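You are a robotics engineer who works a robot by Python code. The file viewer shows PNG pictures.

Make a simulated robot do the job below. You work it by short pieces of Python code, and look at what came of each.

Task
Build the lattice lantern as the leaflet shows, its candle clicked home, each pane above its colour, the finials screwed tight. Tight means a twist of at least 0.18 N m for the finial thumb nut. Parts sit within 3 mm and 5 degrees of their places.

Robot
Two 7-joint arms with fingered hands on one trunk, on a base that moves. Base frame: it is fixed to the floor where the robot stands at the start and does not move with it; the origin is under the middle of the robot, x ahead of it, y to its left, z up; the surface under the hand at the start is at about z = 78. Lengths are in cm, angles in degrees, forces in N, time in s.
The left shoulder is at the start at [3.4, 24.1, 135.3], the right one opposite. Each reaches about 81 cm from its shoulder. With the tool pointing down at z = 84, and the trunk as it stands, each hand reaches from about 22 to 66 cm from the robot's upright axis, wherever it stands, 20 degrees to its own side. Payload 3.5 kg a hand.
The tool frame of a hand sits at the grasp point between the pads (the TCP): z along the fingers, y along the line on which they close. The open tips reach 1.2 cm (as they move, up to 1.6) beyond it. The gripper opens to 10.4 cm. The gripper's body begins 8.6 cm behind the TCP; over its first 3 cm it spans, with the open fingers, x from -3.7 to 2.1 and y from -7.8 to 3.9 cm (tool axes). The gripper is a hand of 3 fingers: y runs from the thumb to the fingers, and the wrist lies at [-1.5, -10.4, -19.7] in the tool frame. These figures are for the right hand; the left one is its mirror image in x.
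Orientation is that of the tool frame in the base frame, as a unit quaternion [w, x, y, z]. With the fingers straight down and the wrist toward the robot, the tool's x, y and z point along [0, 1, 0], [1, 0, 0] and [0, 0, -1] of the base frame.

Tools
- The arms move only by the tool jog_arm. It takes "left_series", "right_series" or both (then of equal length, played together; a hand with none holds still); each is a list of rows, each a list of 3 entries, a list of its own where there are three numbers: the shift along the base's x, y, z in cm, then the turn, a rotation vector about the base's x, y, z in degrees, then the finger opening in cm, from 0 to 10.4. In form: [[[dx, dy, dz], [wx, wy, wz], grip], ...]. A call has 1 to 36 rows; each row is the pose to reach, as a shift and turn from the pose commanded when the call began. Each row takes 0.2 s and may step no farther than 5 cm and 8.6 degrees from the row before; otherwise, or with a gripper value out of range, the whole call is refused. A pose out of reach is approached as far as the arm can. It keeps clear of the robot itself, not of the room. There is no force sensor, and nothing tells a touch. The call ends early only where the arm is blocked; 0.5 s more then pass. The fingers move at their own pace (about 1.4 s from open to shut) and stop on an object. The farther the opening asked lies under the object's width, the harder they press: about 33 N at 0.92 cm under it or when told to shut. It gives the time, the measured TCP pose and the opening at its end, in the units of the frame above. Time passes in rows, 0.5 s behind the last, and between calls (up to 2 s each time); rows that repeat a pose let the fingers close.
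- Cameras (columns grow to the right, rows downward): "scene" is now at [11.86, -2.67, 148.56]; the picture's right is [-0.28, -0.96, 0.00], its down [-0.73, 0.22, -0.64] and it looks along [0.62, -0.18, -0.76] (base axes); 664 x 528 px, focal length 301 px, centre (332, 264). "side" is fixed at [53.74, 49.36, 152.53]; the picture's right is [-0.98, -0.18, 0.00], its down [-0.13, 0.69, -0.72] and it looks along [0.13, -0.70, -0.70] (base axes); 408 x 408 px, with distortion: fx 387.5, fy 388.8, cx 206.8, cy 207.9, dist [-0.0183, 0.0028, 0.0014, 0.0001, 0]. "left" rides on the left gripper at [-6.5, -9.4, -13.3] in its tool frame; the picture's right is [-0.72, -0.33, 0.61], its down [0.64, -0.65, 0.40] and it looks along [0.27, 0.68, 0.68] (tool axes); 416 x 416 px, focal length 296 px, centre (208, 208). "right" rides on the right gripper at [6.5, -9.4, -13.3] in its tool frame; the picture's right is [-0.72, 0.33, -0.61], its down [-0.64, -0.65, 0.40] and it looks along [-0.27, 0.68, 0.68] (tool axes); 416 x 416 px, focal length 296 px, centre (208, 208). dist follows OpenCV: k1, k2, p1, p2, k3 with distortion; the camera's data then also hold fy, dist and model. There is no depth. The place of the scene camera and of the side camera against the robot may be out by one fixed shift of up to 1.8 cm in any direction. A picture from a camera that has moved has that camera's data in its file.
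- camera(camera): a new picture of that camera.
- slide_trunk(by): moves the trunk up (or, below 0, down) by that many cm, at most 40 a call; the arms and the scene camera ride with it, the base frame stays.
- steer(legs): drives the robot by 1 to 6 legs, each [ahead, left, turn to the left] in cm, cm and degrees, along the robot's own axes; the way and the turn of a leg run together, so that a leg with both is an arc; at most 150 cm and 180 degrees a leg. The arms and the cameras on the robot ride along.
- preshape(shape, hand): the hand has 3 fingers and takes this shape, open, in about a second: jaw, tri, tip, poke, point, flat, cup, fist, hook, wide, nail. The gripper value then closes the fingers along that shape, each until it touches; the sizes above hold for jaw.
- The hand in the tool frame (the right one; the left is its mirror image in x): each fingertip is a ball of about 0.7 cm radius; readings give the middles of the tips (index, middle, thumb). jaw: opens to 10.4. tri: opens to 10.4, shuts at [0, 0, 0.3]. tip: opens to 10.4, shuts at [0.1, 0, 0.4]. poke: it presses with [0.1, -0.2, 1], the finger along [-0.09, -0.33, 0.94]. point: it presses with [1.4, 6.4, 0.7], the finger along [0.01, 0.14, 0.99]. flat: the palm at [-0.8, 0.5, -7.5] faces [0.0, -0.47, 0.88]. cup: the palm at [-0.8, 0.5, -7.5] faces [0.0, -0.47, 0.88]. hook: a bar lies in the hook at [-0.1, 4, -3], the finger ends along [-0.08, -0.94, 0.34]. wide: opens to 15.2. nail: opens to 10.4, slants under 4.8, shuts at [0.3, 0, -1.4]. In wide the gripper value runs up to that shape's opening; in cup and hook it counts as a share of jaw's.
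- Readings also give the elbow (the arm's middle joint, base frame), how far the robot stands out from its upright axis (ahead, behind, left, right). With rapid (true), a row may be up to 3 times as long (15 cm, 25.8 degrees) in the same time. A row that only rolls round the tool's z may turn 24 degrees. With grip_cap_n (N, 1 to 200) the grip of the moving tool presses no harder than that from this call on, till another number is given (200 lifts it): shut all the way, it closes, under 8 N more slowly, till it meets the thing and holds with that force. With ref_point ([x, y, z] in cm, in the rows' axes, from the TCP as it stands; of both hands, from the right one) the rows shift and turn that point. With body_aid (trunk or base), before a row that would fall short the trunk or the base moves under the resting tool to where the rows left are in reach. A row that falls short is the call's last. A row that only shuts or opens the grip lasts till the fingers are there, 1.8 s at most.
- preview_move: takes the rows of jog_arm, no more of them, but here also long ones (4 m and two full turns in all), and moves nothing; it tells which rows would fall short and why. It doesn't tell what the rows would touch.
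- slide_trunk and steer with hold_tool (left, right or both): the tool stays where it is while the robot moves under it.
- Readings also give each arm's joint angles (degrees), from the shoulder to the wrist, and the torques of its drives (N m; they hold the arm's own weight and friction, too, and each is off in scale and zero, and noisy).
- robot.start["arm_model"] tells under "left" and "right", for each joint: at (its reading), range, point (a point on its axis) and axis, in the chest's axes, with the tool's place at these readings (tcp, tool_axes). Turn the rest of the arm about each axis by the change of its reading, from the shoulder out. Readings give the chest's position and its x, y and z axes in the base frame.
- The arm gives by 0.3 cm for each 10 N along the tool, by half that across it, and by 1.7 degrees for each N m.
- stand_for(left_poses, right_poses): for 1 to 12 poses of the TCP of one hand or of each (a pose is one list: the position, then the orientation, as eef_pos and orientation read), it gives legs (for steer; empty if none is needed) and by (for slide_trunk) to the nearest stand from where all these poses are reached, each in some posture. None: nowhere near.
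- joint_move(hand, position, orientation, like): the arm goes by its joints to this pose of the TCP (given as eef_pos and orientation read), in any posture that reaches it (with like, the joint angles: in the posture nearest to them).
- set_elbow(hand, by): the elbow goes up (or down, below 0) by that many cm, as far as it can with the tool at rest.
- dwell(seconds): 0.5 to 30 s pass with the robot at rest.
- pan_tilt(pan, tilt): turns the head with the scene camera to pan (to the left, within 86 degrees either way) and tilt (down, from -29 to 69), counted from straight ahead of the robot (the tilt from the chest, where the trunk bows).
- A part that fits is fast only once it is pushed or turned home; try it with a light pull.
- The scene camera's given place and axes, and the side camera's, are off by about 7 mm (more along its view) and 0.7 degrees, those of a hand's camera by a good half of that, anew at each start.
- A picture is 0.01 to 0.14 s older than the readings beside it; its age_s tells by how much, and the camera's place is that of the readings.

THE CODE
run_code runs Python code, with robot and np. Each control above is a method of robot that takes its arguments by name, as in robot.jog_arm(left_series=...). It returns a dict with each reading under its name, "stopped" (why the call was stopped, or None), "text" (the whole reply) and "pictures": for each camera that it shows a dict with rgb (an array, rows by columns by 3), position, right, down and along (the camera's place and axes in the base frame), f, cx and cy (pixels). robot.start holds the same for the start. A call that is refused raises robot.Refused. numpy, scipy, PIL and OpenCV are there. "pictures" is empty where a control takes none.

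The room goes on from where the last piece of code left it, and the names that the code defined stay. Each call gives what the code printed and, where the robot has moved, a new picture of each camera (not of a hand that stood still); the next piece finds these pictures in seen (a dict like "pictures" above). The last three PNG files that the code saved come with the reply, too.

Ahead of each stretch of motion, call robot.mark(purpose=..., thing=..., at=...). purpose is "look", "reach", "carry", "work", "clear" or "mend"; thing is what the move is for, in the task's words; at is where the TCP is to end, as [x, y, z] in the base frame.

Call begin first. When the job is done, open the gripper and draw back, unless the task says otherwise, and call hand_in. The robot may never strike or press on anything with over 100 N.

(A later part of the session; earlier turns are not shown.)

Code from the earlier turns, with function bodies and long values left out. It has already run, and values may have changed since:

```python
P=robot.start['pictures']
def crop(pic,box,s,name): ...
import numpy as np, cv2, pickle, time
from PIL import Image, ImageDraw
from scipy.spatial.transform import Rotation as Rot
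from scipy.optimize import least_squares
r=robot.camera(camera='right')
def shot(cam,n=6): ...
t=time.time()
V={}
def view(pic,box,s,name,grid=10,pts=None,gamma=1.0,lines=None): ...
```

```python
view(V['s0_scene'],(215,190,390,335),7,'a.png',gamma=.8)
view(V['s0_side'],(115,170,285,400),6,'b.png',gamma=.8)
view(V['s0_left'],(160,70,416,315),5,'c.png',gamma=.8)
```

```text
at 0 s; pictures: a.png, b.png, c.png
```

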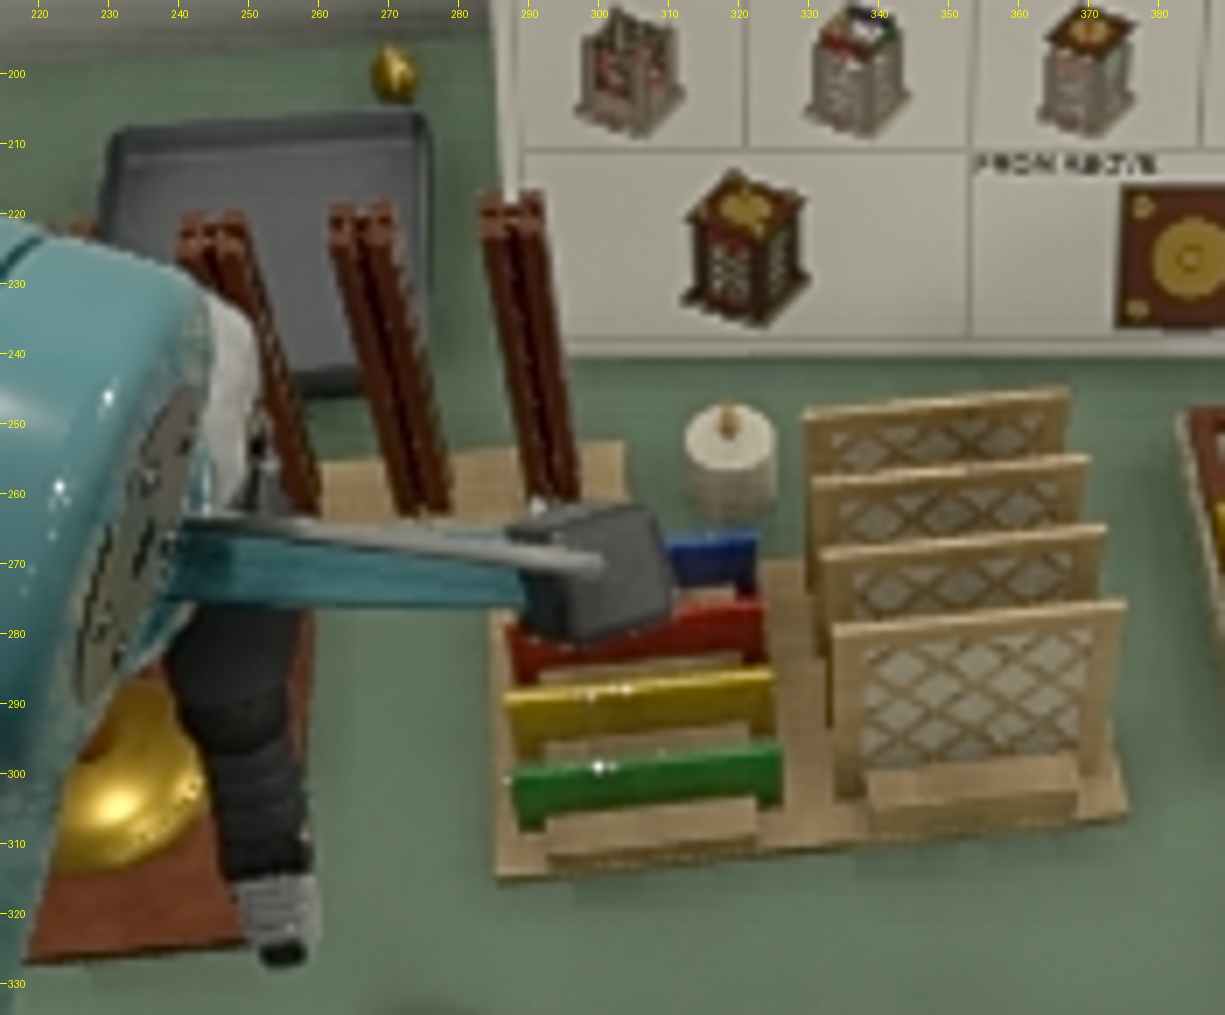

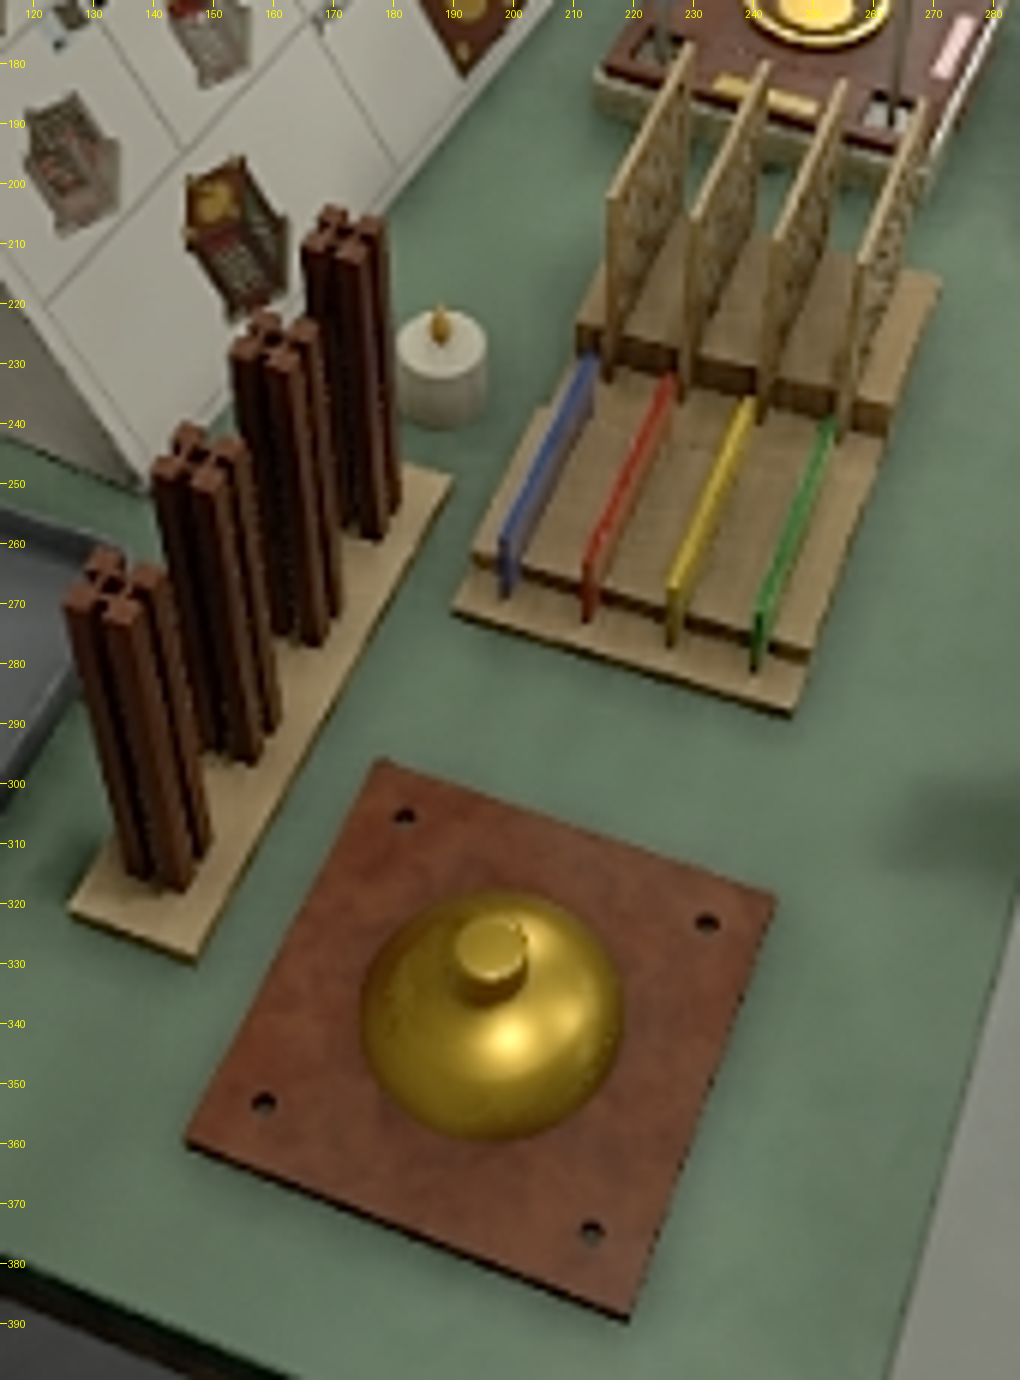

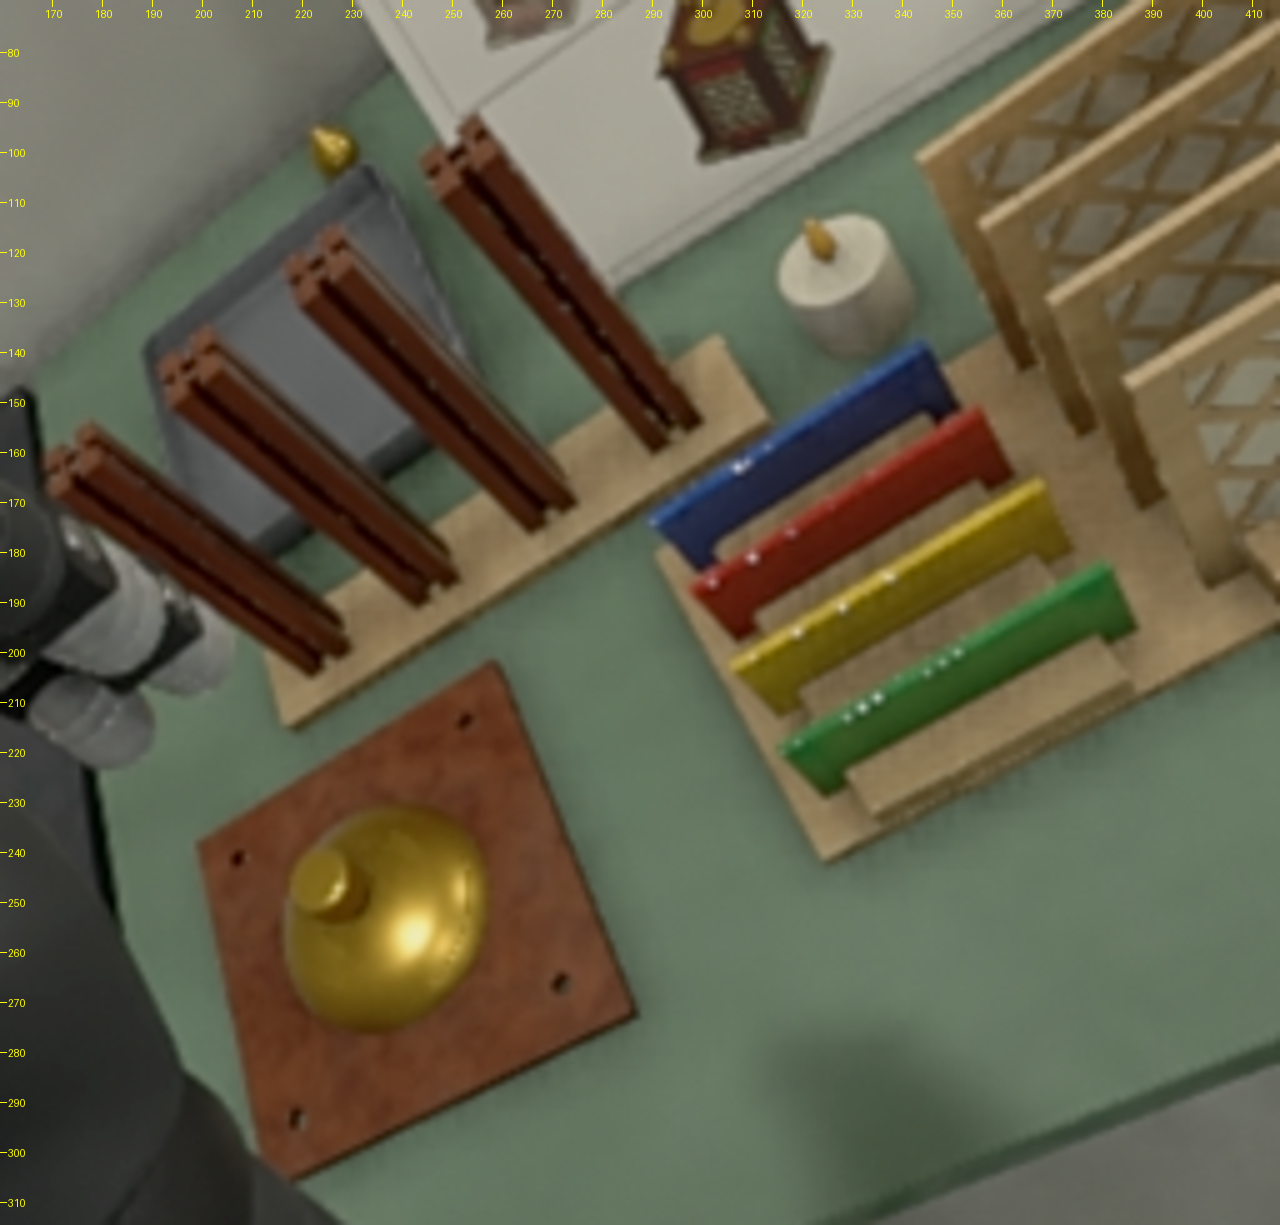

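```python
def view(pic,box,s,name,grid=10,pts=None,gamma=.8,lines=None,col=(0,255,255)):
    a=pic['rgb'] if isinstance(pic,dict) else pic
    if gamma!=1: a=(255*(a/255.)**gamma).astype(np.uint8)
    x0,y0,x1,y1=[int(v) for v in box]
    im=Image.fromarray(a).crop((x0,y0,x1,y1)); im=im.resize((int(im.width*s),int(im.height*s)),Image.BICUBIC)
    d=ImageDraw.Draw(im)
    T=lambda u,v:((u-x0)*s,(v-y0)*s)
    if grid:
        for u in range((x0//grid+1)*grid,x1,grid):
            X=T(u,0)[0]; d.line([(X,0),(X,6)],fill=(255,255,0)); d.text((X-8,8),str(u),fill=(255,255,0))
        for v in range((y0//grid+1)*grid,y1,grid):
            Y=T(0,v)[1]; d.line([(0,Y),(6,Y)],fill=(255,255,0)); d.text((8,Y-5),str(v),fill=(255,255,0))
    if pts is not None:
        for u,v in pts:
            X,Y=T(u,v); d.ellipse([X-2,Y-2,X+2,Y+2],outline=(255,0,255))
    if lines is not None:
        for L in lines:
            d.line([T(u,v) for u,v in L],fill=col,width=1)
    if name: im.save(name)
    return im
CAL={c:np.zeros(6) for c in ['scene','side','left','right']}
def campose(p,cal=None):
    c=CAL[p['cam']] if cal is None else cal
    R=np.array([p['right'],p['down'],p['along']]).T
    U,_,Wt=np.linalg.svd(R); R=U@Wt
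    t=np.array(p['position'])+R@c[:3]; R=R@Rot.from_rotvec(np.radians(c[3:6])).as_matrix()
    if 'adj' in p:
        t=t+p['adj'][:3]; R=Rot.from_rotvec(np.radians(p['adj'][3:6])).as_matrix()@R
    return R,t
def proj(p,X,cal=None,Rt=None):
    R,t=campose(p,cal) if Rt is None else Rt
    Y=(np.asarray(X,float)-t)@R
    x=Y[...,0]/Y[...,2]; y=Y[...,1]/Y[...,2]
    if 'dist' in p:
        k1,k2,p1,p2,k3=p['dist']; r2=x*x+y*y; k=1+k1*r2+k2*r2*r2
        x,y=x*k+2*p1*x*y+p2*(r2+2*x*x), y*k+p1*(r2+2*y*y)+2*p2*x*y
    return np.stack([p['f']*x+p['cx'],p.get('fy',p['f'])*y+p['cy']],-1)
def ray(p,uv):
    R,t=campose(p)
    x=(uv[0]-p['cx'])/p['f']; y=(uv[1]-p['cy'])/p.get('fy',p['f'])
    if 'dist' in p:
        x,y=cv2.undistortPoints(np.array([[[x,y]]]),np.eye(3),np.array(p['dist']))[0,0]
    d=R@np.array([x,y,1.]); return t,d/np.linalg.norm(d)
def onz(p,uv,z):
    t,d=ray(p,uv); return t+d*(z-t[2])/d[2]
def tri(obs):
    A=np.zeros((3,3));b=np.zeros(3)
    for vn,uv in obs:
        t,d=ray(V[vn],uv); M=np.eye(3)-np.outer(d,d); A+=M;b+=M@t
    return np.linalg.solve(A,b)
OBS={}
def add(vn,org,s,**pts):
    for k,(X,Y) in pts.items(): OBS.setdefault(k,{})[vn]=np.array([org[0]+X/s,org[1]+Y/s])
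add('s0_scene',(370,190),9,rBL=(301,165),rBR=(703,152),rFL=(392,462),rFR=(842,445),chim=(660,983),nA=(326,1128),nB=(841,1060),nC=(493,207),leafR=(438,458),mY=(203,710),mB=(375,533),mG=(643,690),mR=(476,880),disc=(423,692),pBL=(131,524),pBR=(603,506))
add('s0_side',(200,95),9,rBL=(251,281),rBR=(383,103),rFL=(637,370),rFR=(750,172),chim=(928,637),nA=(820,962),leafR=(136,585),mR=(667,745),mB=(259,632),mG=(528,570),mY=(383,820),disc=(460,682))
add('s0_right',(0,140),5,rBL=(903,68),rBR=(1190,415),rFL=(597,277),rFR=(963,711),chim=(331,980),nA=(48,778),nB=(510,1174),nC=(1110,395),leafR=(890,468),mR=(445,731),mB=(760,448),mG=(767,739),mY=(463,408),disc=(622,572),pBL=(620,257),pBR=(920,603),
    L4r=(424,32),L3r=(323,83),L2r=(212,148),L1r=(80,216))
add('s0_scene',(215,190),7,L4r=(1068,391),L4l=(805,413),L3r=(1088,458),L3l=(811,482),L2r=(1105,528),L2l=(821,553),L1r=(1126,605),L1l=(834,628),P1=(512,213),P2=(362,225),P3=(212,234),Gl=(511,774),Gr=(781,745),Yl=(505,696),Yr=(773,671),Rr=(764,601),Br=(756,536),cand=(730,437),flame=(729,408),rackFL=(497,877),nD=(395,73),pbBR=(624,441))
add('s0_side',(115,170),6,L4r=(690,44),L4l=(613,196),L3r=(766,63),L3l=(696,218),L2r=(842,80),L2l=(779,239),L1r=(923,99),L1l=(863,262),P1=(343,234),P2=(273,342),P3=(199,455),P4=(114,586),Gl=(760,618),Gr=(830,422),Yl=(675,592),Yr=(750,400),Rl=(589,565),Rr=(672,375),Bl=(505,541),Br=(592,355),cand=(441,345),flame=(440,307),h1=(404,816),h2=(707,922),h3=(264,1103),h4=(591,1232),knob=(491,948),c1=(381,758),c2=(777,898),c3=(186,1138),rackFL=(792,710),pbFR=(454,480),pbFL=(194,960))
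add('s0_left',(160,70),5,L4l=(918,158),L3l=(981,224),L2l=(1049,298),L1l=(1127,382),P1=(458,153),P2=(320,266),P3=(190,365),P4=(75,461),Gl=(782,749),Gr=(1108,565),Yl=(730,665),Yr=(1042,480),Rl=(692,590),Rr=(980,408),Bl=(652,521),Br=(926,343),cand=(833,260),flame=(812,218),h1=(464,720),h2=(560,983),h3=(237,859),h4=(296,1118),knob=(319,879),c1=(496,660),c2=(637,1013),c3=(197,845),rackFL=(825,860),nD=(334,150),pbBR=(720,335),pbFR=(771,415),pbFL=(290,728))
add('s0_side',(20,60),3.5,nD=(133,650))
PT={}
def bundle(verbose=True):
    names=[k for k in OBS if len(OBS[k])>=2]
    cams=['scene','side','left','right']
    x0=np.concatenate([CAL[c] for c in cams]+[tri(list(OBS[k].items())) for k in names])
    sig={'scene':[1.2,1.2,1.4,.7,.7,.7],'side':[1.2,1.2,1.4,.7,.7,.7],'left':[.3,.3,.4,.35,.35,.35],'right':[.3,.3,.4,.35,.35,.35]}
    byv={}
    for i,k in enumerate(names):
        for vn,uv in OBS[k].items(): byv.setdefault(vn,[]).append((i,uv))
    def f(x):
        out=[x[6*i:6*i+6]/np.array(sig[c]) for i,c in enumerate(cams)]
        X=x[24:].reshape(-1,3)
        for vn,l in byv.items():
            p=V[vn]; ci=cams.index(p['cam'])
            out.append(((proj(p,X[[i for i,_ in l]],x[6*ci:6*ci+6])-np.array([u for _,u in l]))/.35).ravel())
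        return np.concatenate(out)
    s=least_squares(f,x0,loss='soft_l1',f_scale=2)
    for i,c in enumerate(cams): CAL[c]=s.x[6*i:6*i+6]
    for i,k in enumerate(names): PT[k]=s.x[24+3*i:27+3*i]
    if verbose:
        print(CAL)
        for k in names: print(k,PT[k],[round(float(np.linalg.norm(proj(V[vn],PT[k])-uv)),1) for vn,uv in OBS[k].items()])
bundle()
```

```text
{'scene': array([-1.06,  0.68,  0.16, -0.57, -0.7 , -0.23]), 'side': array([ 0.41,  0.84, -0.67,  0.12, -0.23,  0.06]), 'left': array([ 0.16, -0.08,  0.12, -0.16, -0.07,  0.12]), 'right': array([ 0.07, -0.08, -0.21, -0.12,  0.23,  0.15])}
rBL [ 63.87 -34.82  98.07] [0.5, 0.5, 0.5]
rBR [ 61.58 -46.24  97.85] [0.2, 0.5, 0.3]
rFL [ 52.8  -32.37  98.09] [0.4, 0.3, 0.1]
rFR [ 50.16 -43.53  98.07] [0.2, 0.3, 0.1]
chim [ 42.79 -38.05  85.96] [0.5, 0.5, 0.3]
nA [ 44.88 -30.75  78.58] [0.3, 0.3, 0.1]
nB [ 42.69 -46.19  78.66] [0.0, 0.0]
nC [ 78.59 -52.87  79.87] [0.5, 0.3]
leafR [ 68.95 -46.13  78.29] [0.5, 0.1, 0.2]
mY [ 58.69 -32.47  80.65] [0.3, 0.6, 0.4]
mB [ 63.95 -40.76  81.08] [0.2, 0.0, 0.1]
mG [ 55.59 -45.98  80.99] [0.6, 0.3, 0.4]
mR [ 50.34 -37.68  80.84] [0.1, 0.1, 0.1]
disc [ 57.14 -39.19  81.2 ] [0.1, 0.0, 0.0]
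pBL [ 66.54 -33.14  81.01] [0.2, 0.1]
pBR [ 62.93 -48.51  81.26] [0.5, 0.3]
L4r [ 61.71 -25.23  89.46] [0.1, 0.2, 0.2]
L3r [ 58.39 -24.64  89.47] [0.2, 0.3, 0.3]
L2r [ 55.12 -24.17  89.35] [0.0, 0.1, 0.0]
L1r [ 51.76 -23.6   89.39] [0.2, 0.4, 0.2]
L4l [ 63.25 -15.15  89.66] [0.3, 0.2, 0.3]
L3l [ 59.89 -14.57  89.69] [0.1, 0.0, 0.1]
L2l [ 56.59 -13.99  89.71] [0.1, 0.1, 0.1]
L1l [ 53.32 -13.46  89.61] [0.3, 0.2, 0.0]
P1 [71.57 -6.31 94.7 ] [0.1, 0.1, 0.1]
P2 [72.63 -0.86 94.59] [0.2, 0.1, 0.1]
P3 [73.57  4.55 94.76] [0.2, 0.1, 0.1]
Gl [55.43 -1.69 82.35] [0.2, 0.4, 0.2]
Gr [ 53.79 -11.54  82.4 ] [0.4, 0.0, 0.2]
Yl [58.7  -2.13 82.64] [0.2, 0.7, 0.3]
Yr [ 57.12 -12.14  82.47] [0.2, 0.4, 0.1]
Rr [ 60.31 -12.62  82.68] [0.2, 0.0, 0.1]
Br [ 63.67 -13.19  82.54] [0.2, 0.1, 0.2]
cand [ 70.18 -13.79  81.26] [0.2, 0.0, 0.1]
flame [ 70.14 -13.86  83.49] [0.8, 0.0, 0.3]
rackFL [53.71 -0.4  78.52] [0.2, 0.4, 0.2]
nD [101.17  -3.87  79.16] [0.1, 0.2, 0.2]
pbBR [73.72 -9.84 78.43] [0.4, 0.2]
P4 [74.65  9.98 94.6 ] [0.3, 0.3]
Rl [62.   -2.78 82.52] [0.3, 0.2]
Bl [65.32 -3.3  82.54] [0.3, 0.2]
h1 [67.    6.8  78.79] [0.2, 0.1]
h2 [55.68  8.93 78.79] [0.1, 0.1]
h3 [69.07 18.07 78.81] [0.1, 0.1]
h4 [57.8  20.2  78.75] [0.1, 0.1]
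knob [62.35 13.46 82.95] [0.1, 0.1]
c1 [68.42  4.48 78.59] [0.2, 0.2]
c2 [53.39  7.34 78.39] [0.1, 0.1]
c3 [71.27 19.62 78.64] [0.1, 0.2]
pbFR [68.67 -8.92 78.73] [0.3, 0.2]
pbFL [72.93 13.43 78.49] [0.1, 0.1]
at 0 s; pictures: none, as the robot has not moved
```

```python
view(V['s0_scene'],(0,100,664,528),2,'a.png',grid=20)
view(V['s0_side'],(0,0,408,408),3,'b.png',grid=20)
view(V['s0_left'],(0,0,416,416),3,'c.png',grid=20)
```

```text
at 0 s; pictures: a.png, b.png, c.png
```

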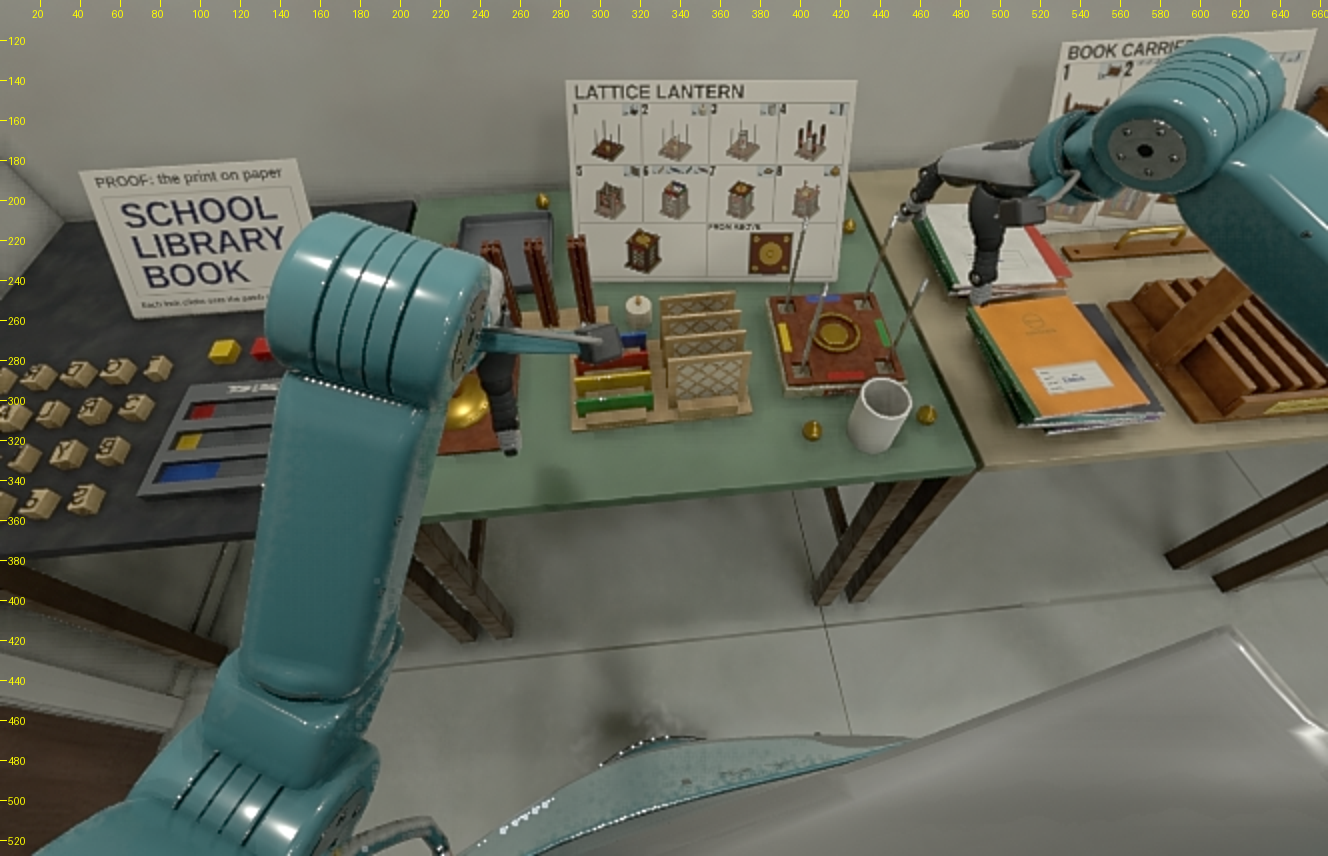

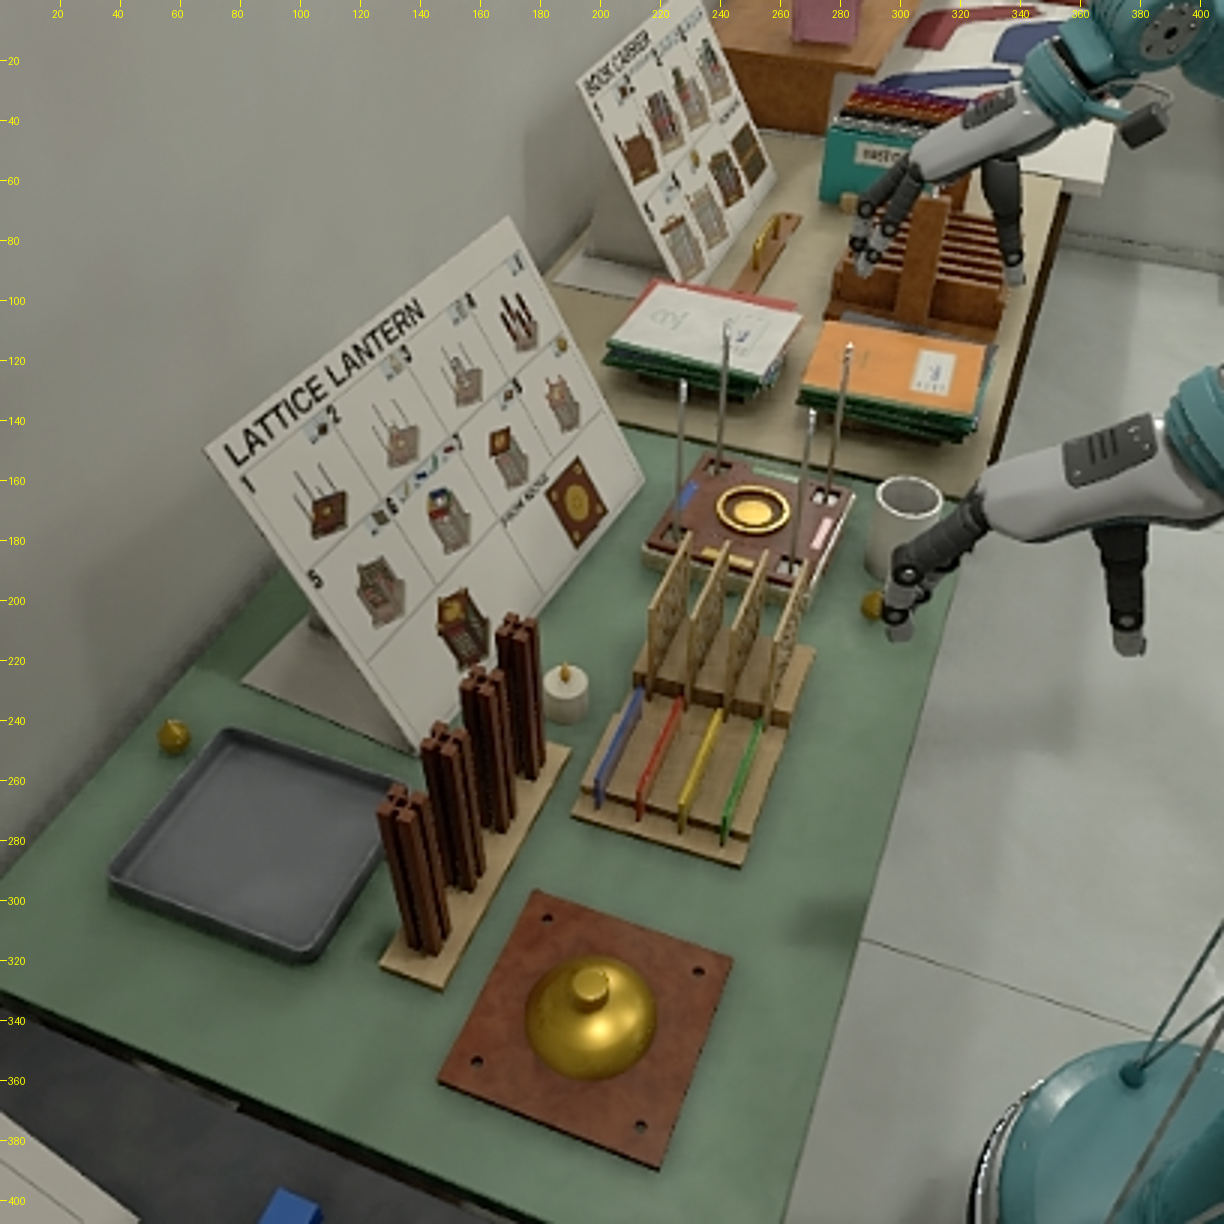

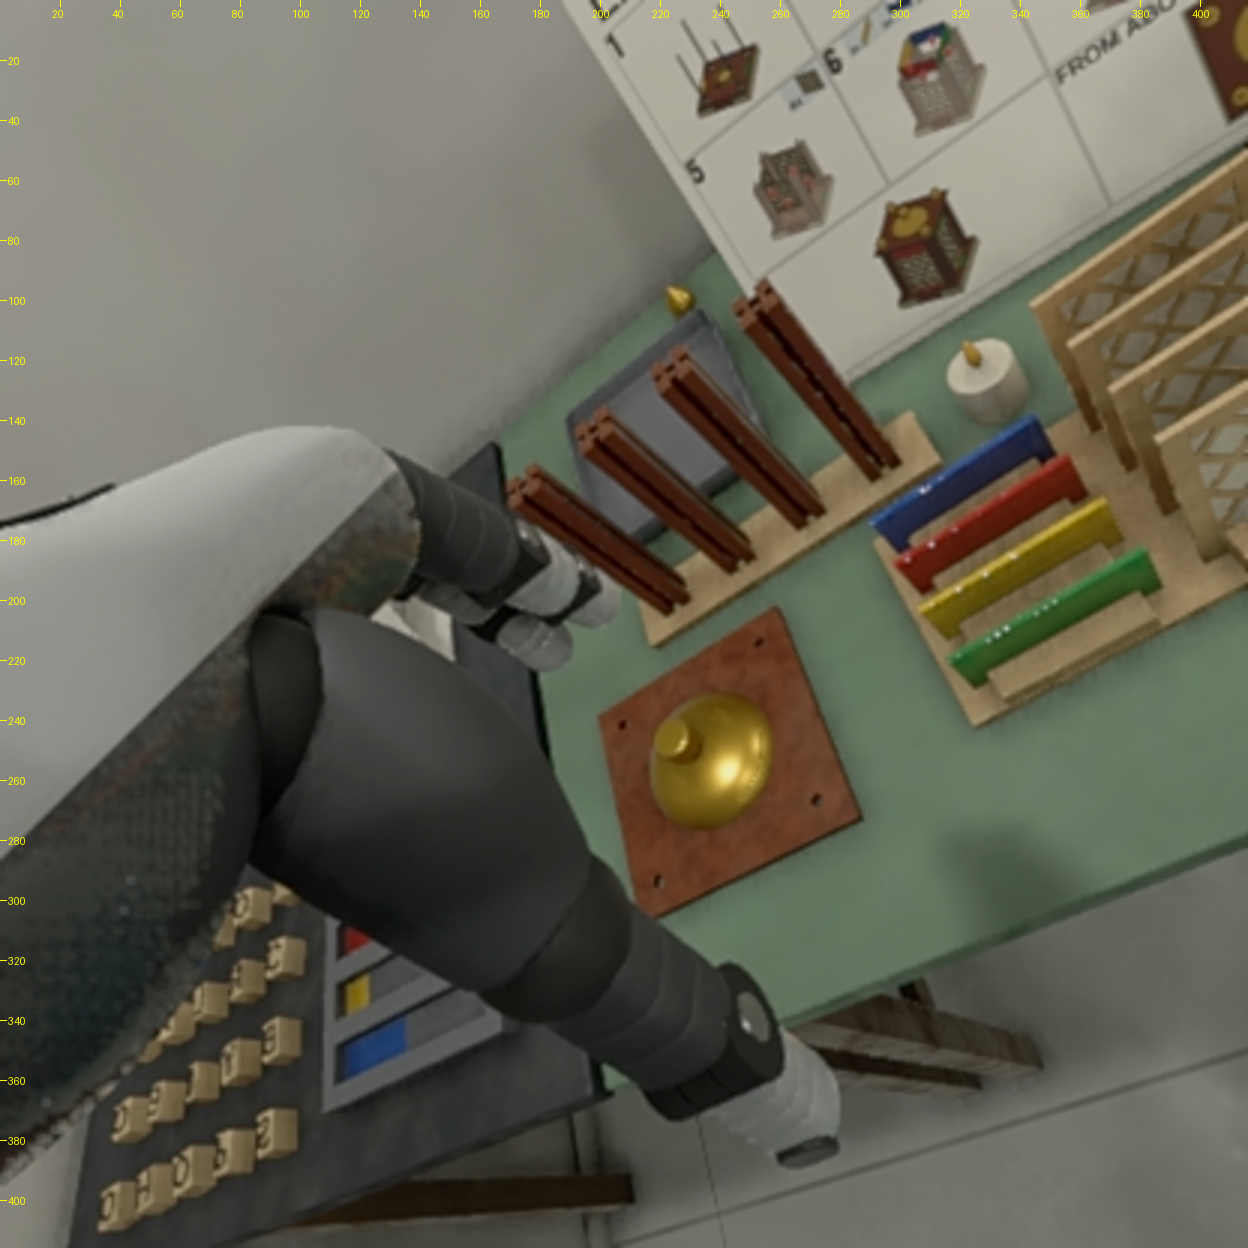

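```python
add('s0_scene',(0,100),2,lfTL=(566,80),lfTR=(857,80))
add('s0_side',(0,0),3,lfTL=(204,449),lfTR=(509,215),lfBL=(416,752))
add('s0_left',(160,70),5,lfBL=(617,290))
bundle(False)
for k in ['lfTL','lfTR','lfBL','leafR']: print(k,PT[k])
sc=V['s0_scene']; sd=V['s0_side']
S=lambda X,Y:(X/2,100+Y/2)
print('front edge',onz(sc,S(420,516),78),onz(sc,S(975,464),78),onz(sd,(783/3,1224/3),78),onz(sd,(960/3,540/3),78))
print('back edge',onz(sc,S(416,200),78),onz(sc,S(848,178),78),onz(sd,(0,878/3),78),onz(sd,(270/3,572/3),78))
print('legs',[onz(sc,S(*p),0) for p in [(503,638),(468,641),(822,606),(856,602)]])
print('tray',[onz(sd,(p[0]/3,p[1]/3),79.5) for p in [(230,728),(108,875),(308,955),(420,785)]])
print('stand',[onz(sd,(p[0]/3,p[1]/3),78.2) for p in [(240,682),(310,610)]])
print('books',[onz(sc,S(*p),82) for p in [(915,205),(960,295),(975,305),(1030,420)]])
print('base rim',[onz(sd,(p[0]/3,p[1]/3),25) for p in [(972,1200),(1020,1100),(1150,1042)]])
AM=robot.start['arm_model']
def rotm(a,deg): return Rot.from_rotvec(np.array(a)/np.linalg.norm(a)*np.radians(deg)).as_matrix()
def fk(hand,q,full=False):
    m=AM[hand]; R=np.eye(3); t=np.zeros(3); pts=[];axs=[]
    for i in range(7):
        p=np.array(m['point'][i]); a=np.array(m['axis'][i]); a=a/np.linalg.norm(a)
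        pts.append(R@p+t); axs.append(R@a)
        th=np.radians(q[i]-m['at'][i]); K=np.array([[0,-a[2],a[1]],[a[2],0,-a[0]],[-a[1],a[0],0]])
        Ri=np.eye(3)+np.sin(th)*K+(1-np.cos(th))*K@K
        t=t+R@(p-Ri@p); R=R@Ri
    P=R@np.array(m['tcp'])+t; T=R@np.array(m['tool_axes']).T
    return (P,T,np.array(pts),np.array(axs)) if full else (P,T)
for h in ['left','right']:
    P,T,pts,axs=fk(h,[0,0,0,0,0,0,0],True); print(h,P,'\n',T,'\n',pts,'\n',axs)
def tool(yaw,pitch=0,roll=0):
    # yaw: direction of tool y (thumb->fingers); pitch>0: fingers lean forward (wrist lower); roll about tool y
    R0=np.array([[0,1,0],[1,0,0],[0,0,-1.]]).T
    return rotm([0,0,1],yaw)@rotm([0,1,0],-pitch)@rotm([1,0,0],roll)@R0
def quat(R):
    q=Rot.from_matrix(R).as_quat(); return [float(q[3]),float(q[0]),float(q[1]),float(q[2])]
def qR(q): return Rot.from_quat([q[1],q[2],q[3],q[0]]).as_matrix()
for nm,p in [('nD',[101.2,-3.9,79.5])]:
    print(robot.stand_for(right_poses=[p+quat(tool(0))])['text'])
    print(robot.stand_for(left_poses=[p+quat(tool(-10))])['text'])
    print(robot.stand_for(left_poses=[p+quat(tool(-10,30))])['text'])
```

```text
lfTL [ 94.74 -10.26 104.29]
lfTR [ 82.89 -50.02 104.31]
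lfBL [82.4  -8.76 75.63]
leafR [ 68.99 -46.17  78.25]
front edge [47.47 19.3  78.  ] [ 35.   -48.61  78.  ] [48.42 24.15 78.  ] [ 36.72 -42.6   78.  ]
back edge [109.55  18.5   78.  ] [ 93.2  -60.46  78.  ] [108.65  10.67  78.  ] [102.27 -25.69  78.  ]
legs [array([53.02, 25.25,  0.  ]), array([54.56, 32.85,  0.  ]), array([ 39.51, -46.28,   0.  ]), array([ 38.14, -54.21,   0.  ])]
tray [array([96.82, -5.31, 79.5 ]), array([99.73,  9.73, 79.5 ]), array([82.66, 13.18, 79.5 ]), array([79.51, -2.53, 79.5 ])]
stand [array([ 98.96, -11.41,  78.2 ]), array([ 96.33, -21.16,  78.2 ])]
books [array([ 78.51, -64.55,  82.  ]), array([ 58.15, -59.93,  82.  ]), array([ 55.8 , -60.89,  82.  ]), array([ 37.02, -56.1 ,  82.  ])]
base rim [array([25.89, -0.49, 25.  ]), array([ 20.39, -12.24,  25.  ]), array([  5.28, -21.86,  25.  ])]
left [ -1.53  22.54 -80.04] 
 [[ 0.   0.8 -0.6]
 [ 1.  -0.   0. ]
 [-0.  -0.6 -0.8]] 
 [[  2.    17.35   0.  ]
 [  2.    24.05   0.  ]
 [  2.    24.05  -9.04]
 [  4.88  24.04 -30.16]
 [  2.    24.05 -39.07]
 [  2.    24.05 -58.  ]
 [  2.    24.05 -63.5 ]] 
 [[ 0. -1.  0.]
 [ 1.  0.  0.]
 [-0.  0.  1.]
 [-0. -1.  0.]
 [-0.  0.  1.]
 [-0. -1.  0.]
 [-0.  0.  1.]]
right [ -1.54 -22.54 -80.03] 
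 [[ 0.   0.8 -0.6]
 [ 1.  -0.   0. ]
 [ 0.  -0.6 -0.8]] 
 [[  2.   -17.35   0.  ]
 [  2.   -24.05   0.  ]
 [  2.   -24.05  -9.05]
 [  4.87 -24.05 -30.16]
 [  2.   -24.05 -39.07]
 [  1.99 -24.05 -58.  ]
 [  2.   -24.05 -63.49]] 
 [[ 0. -1.  0.]
 [-1.  0.  0.]
 [-0. -0. -1.]
 [-0. -1. -0.]
 [ 0.  0. -1.]
 [ 0. -1. -0.]
 [ 0.  0. -1.]]
legs: [[22.5, 7.5, 0.0], [0.0, 0.0, 30.0]]
by: -30.0
legs: [[30.0, -7.5, 0.0], [0.0, 0.0, -30.0]]
by: -20.0
legs: [[22.5, -7.5, 0.0], [0.0, 0.0, -15.0]]
by: -30.0
at 0 s; pictures: scene, side
```

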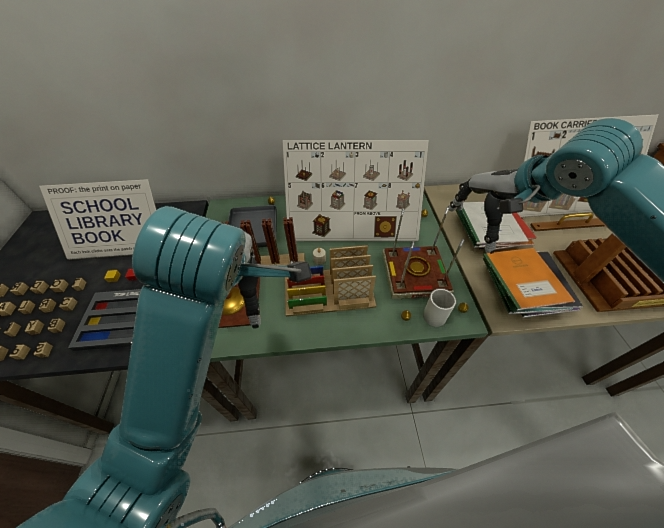

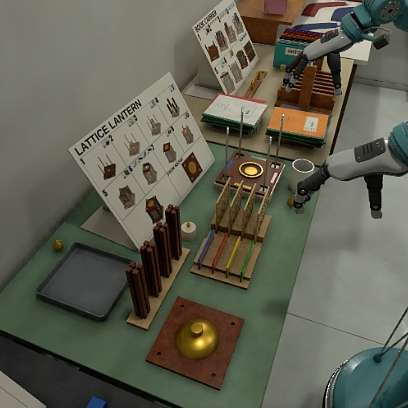

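```python
OBS.pop('lfBL'); PT.pop('lfBL'); bundle(False)
st=robot.start
def tp(r,h): return np.array(r[h+'_eef_pos']),qR(r[h+'_orientation'])
P,R=tp(st,'left')
L=[]
for y in range(-14,9,2): L.append(proj(sd,P+np.array([[0,y,z] for z in (-20,2)])@R.T))
for z in range(-20,3,2): L.append(proj(sd,P+np.array([[0,y,z] for y in (-14,8)])@R.T))
view(sd,(280,110,408,235),9,'a.png',lines=L,pts=proj(sd,P+np.array(st['left_fingertips'])@R.T))
P,R=tp(st,'right')
view(sd,(275,0,408,105),9,'b.png',pts=proj(sd,P+np.array(st['right_fingertips']+[[6.5,-9.4,-13.3],[-1.5,-10.4,-19.7],[0,0,0]])@R.T))
view(sc,(435,115,620,265),6,'c.png',pts=proj(sc,P+np.array(st['right_fingertips']+[[6.5,-9.4,-13.3],[-1.5,-10.4,-19.7],[0,0,0]])@R.T))
for h in ['left','right']:
    P,R=tp(st,h); print(h,proj(V['s0_'+h],P+np.array(st[h+'_fingertips']+[[0,0,0]])@R.T))
```

```text
left [[195.27 199.01]
 [181.56 213.99]
 [265.22 373.01]
 [215.65 267.04]]
right [[218.42 200.07]
 [234.61 215.32]
 [152.06 373.57]
 [199.33 268.68]]
at 0 s; pictures: a.png, b.png, c.png
```

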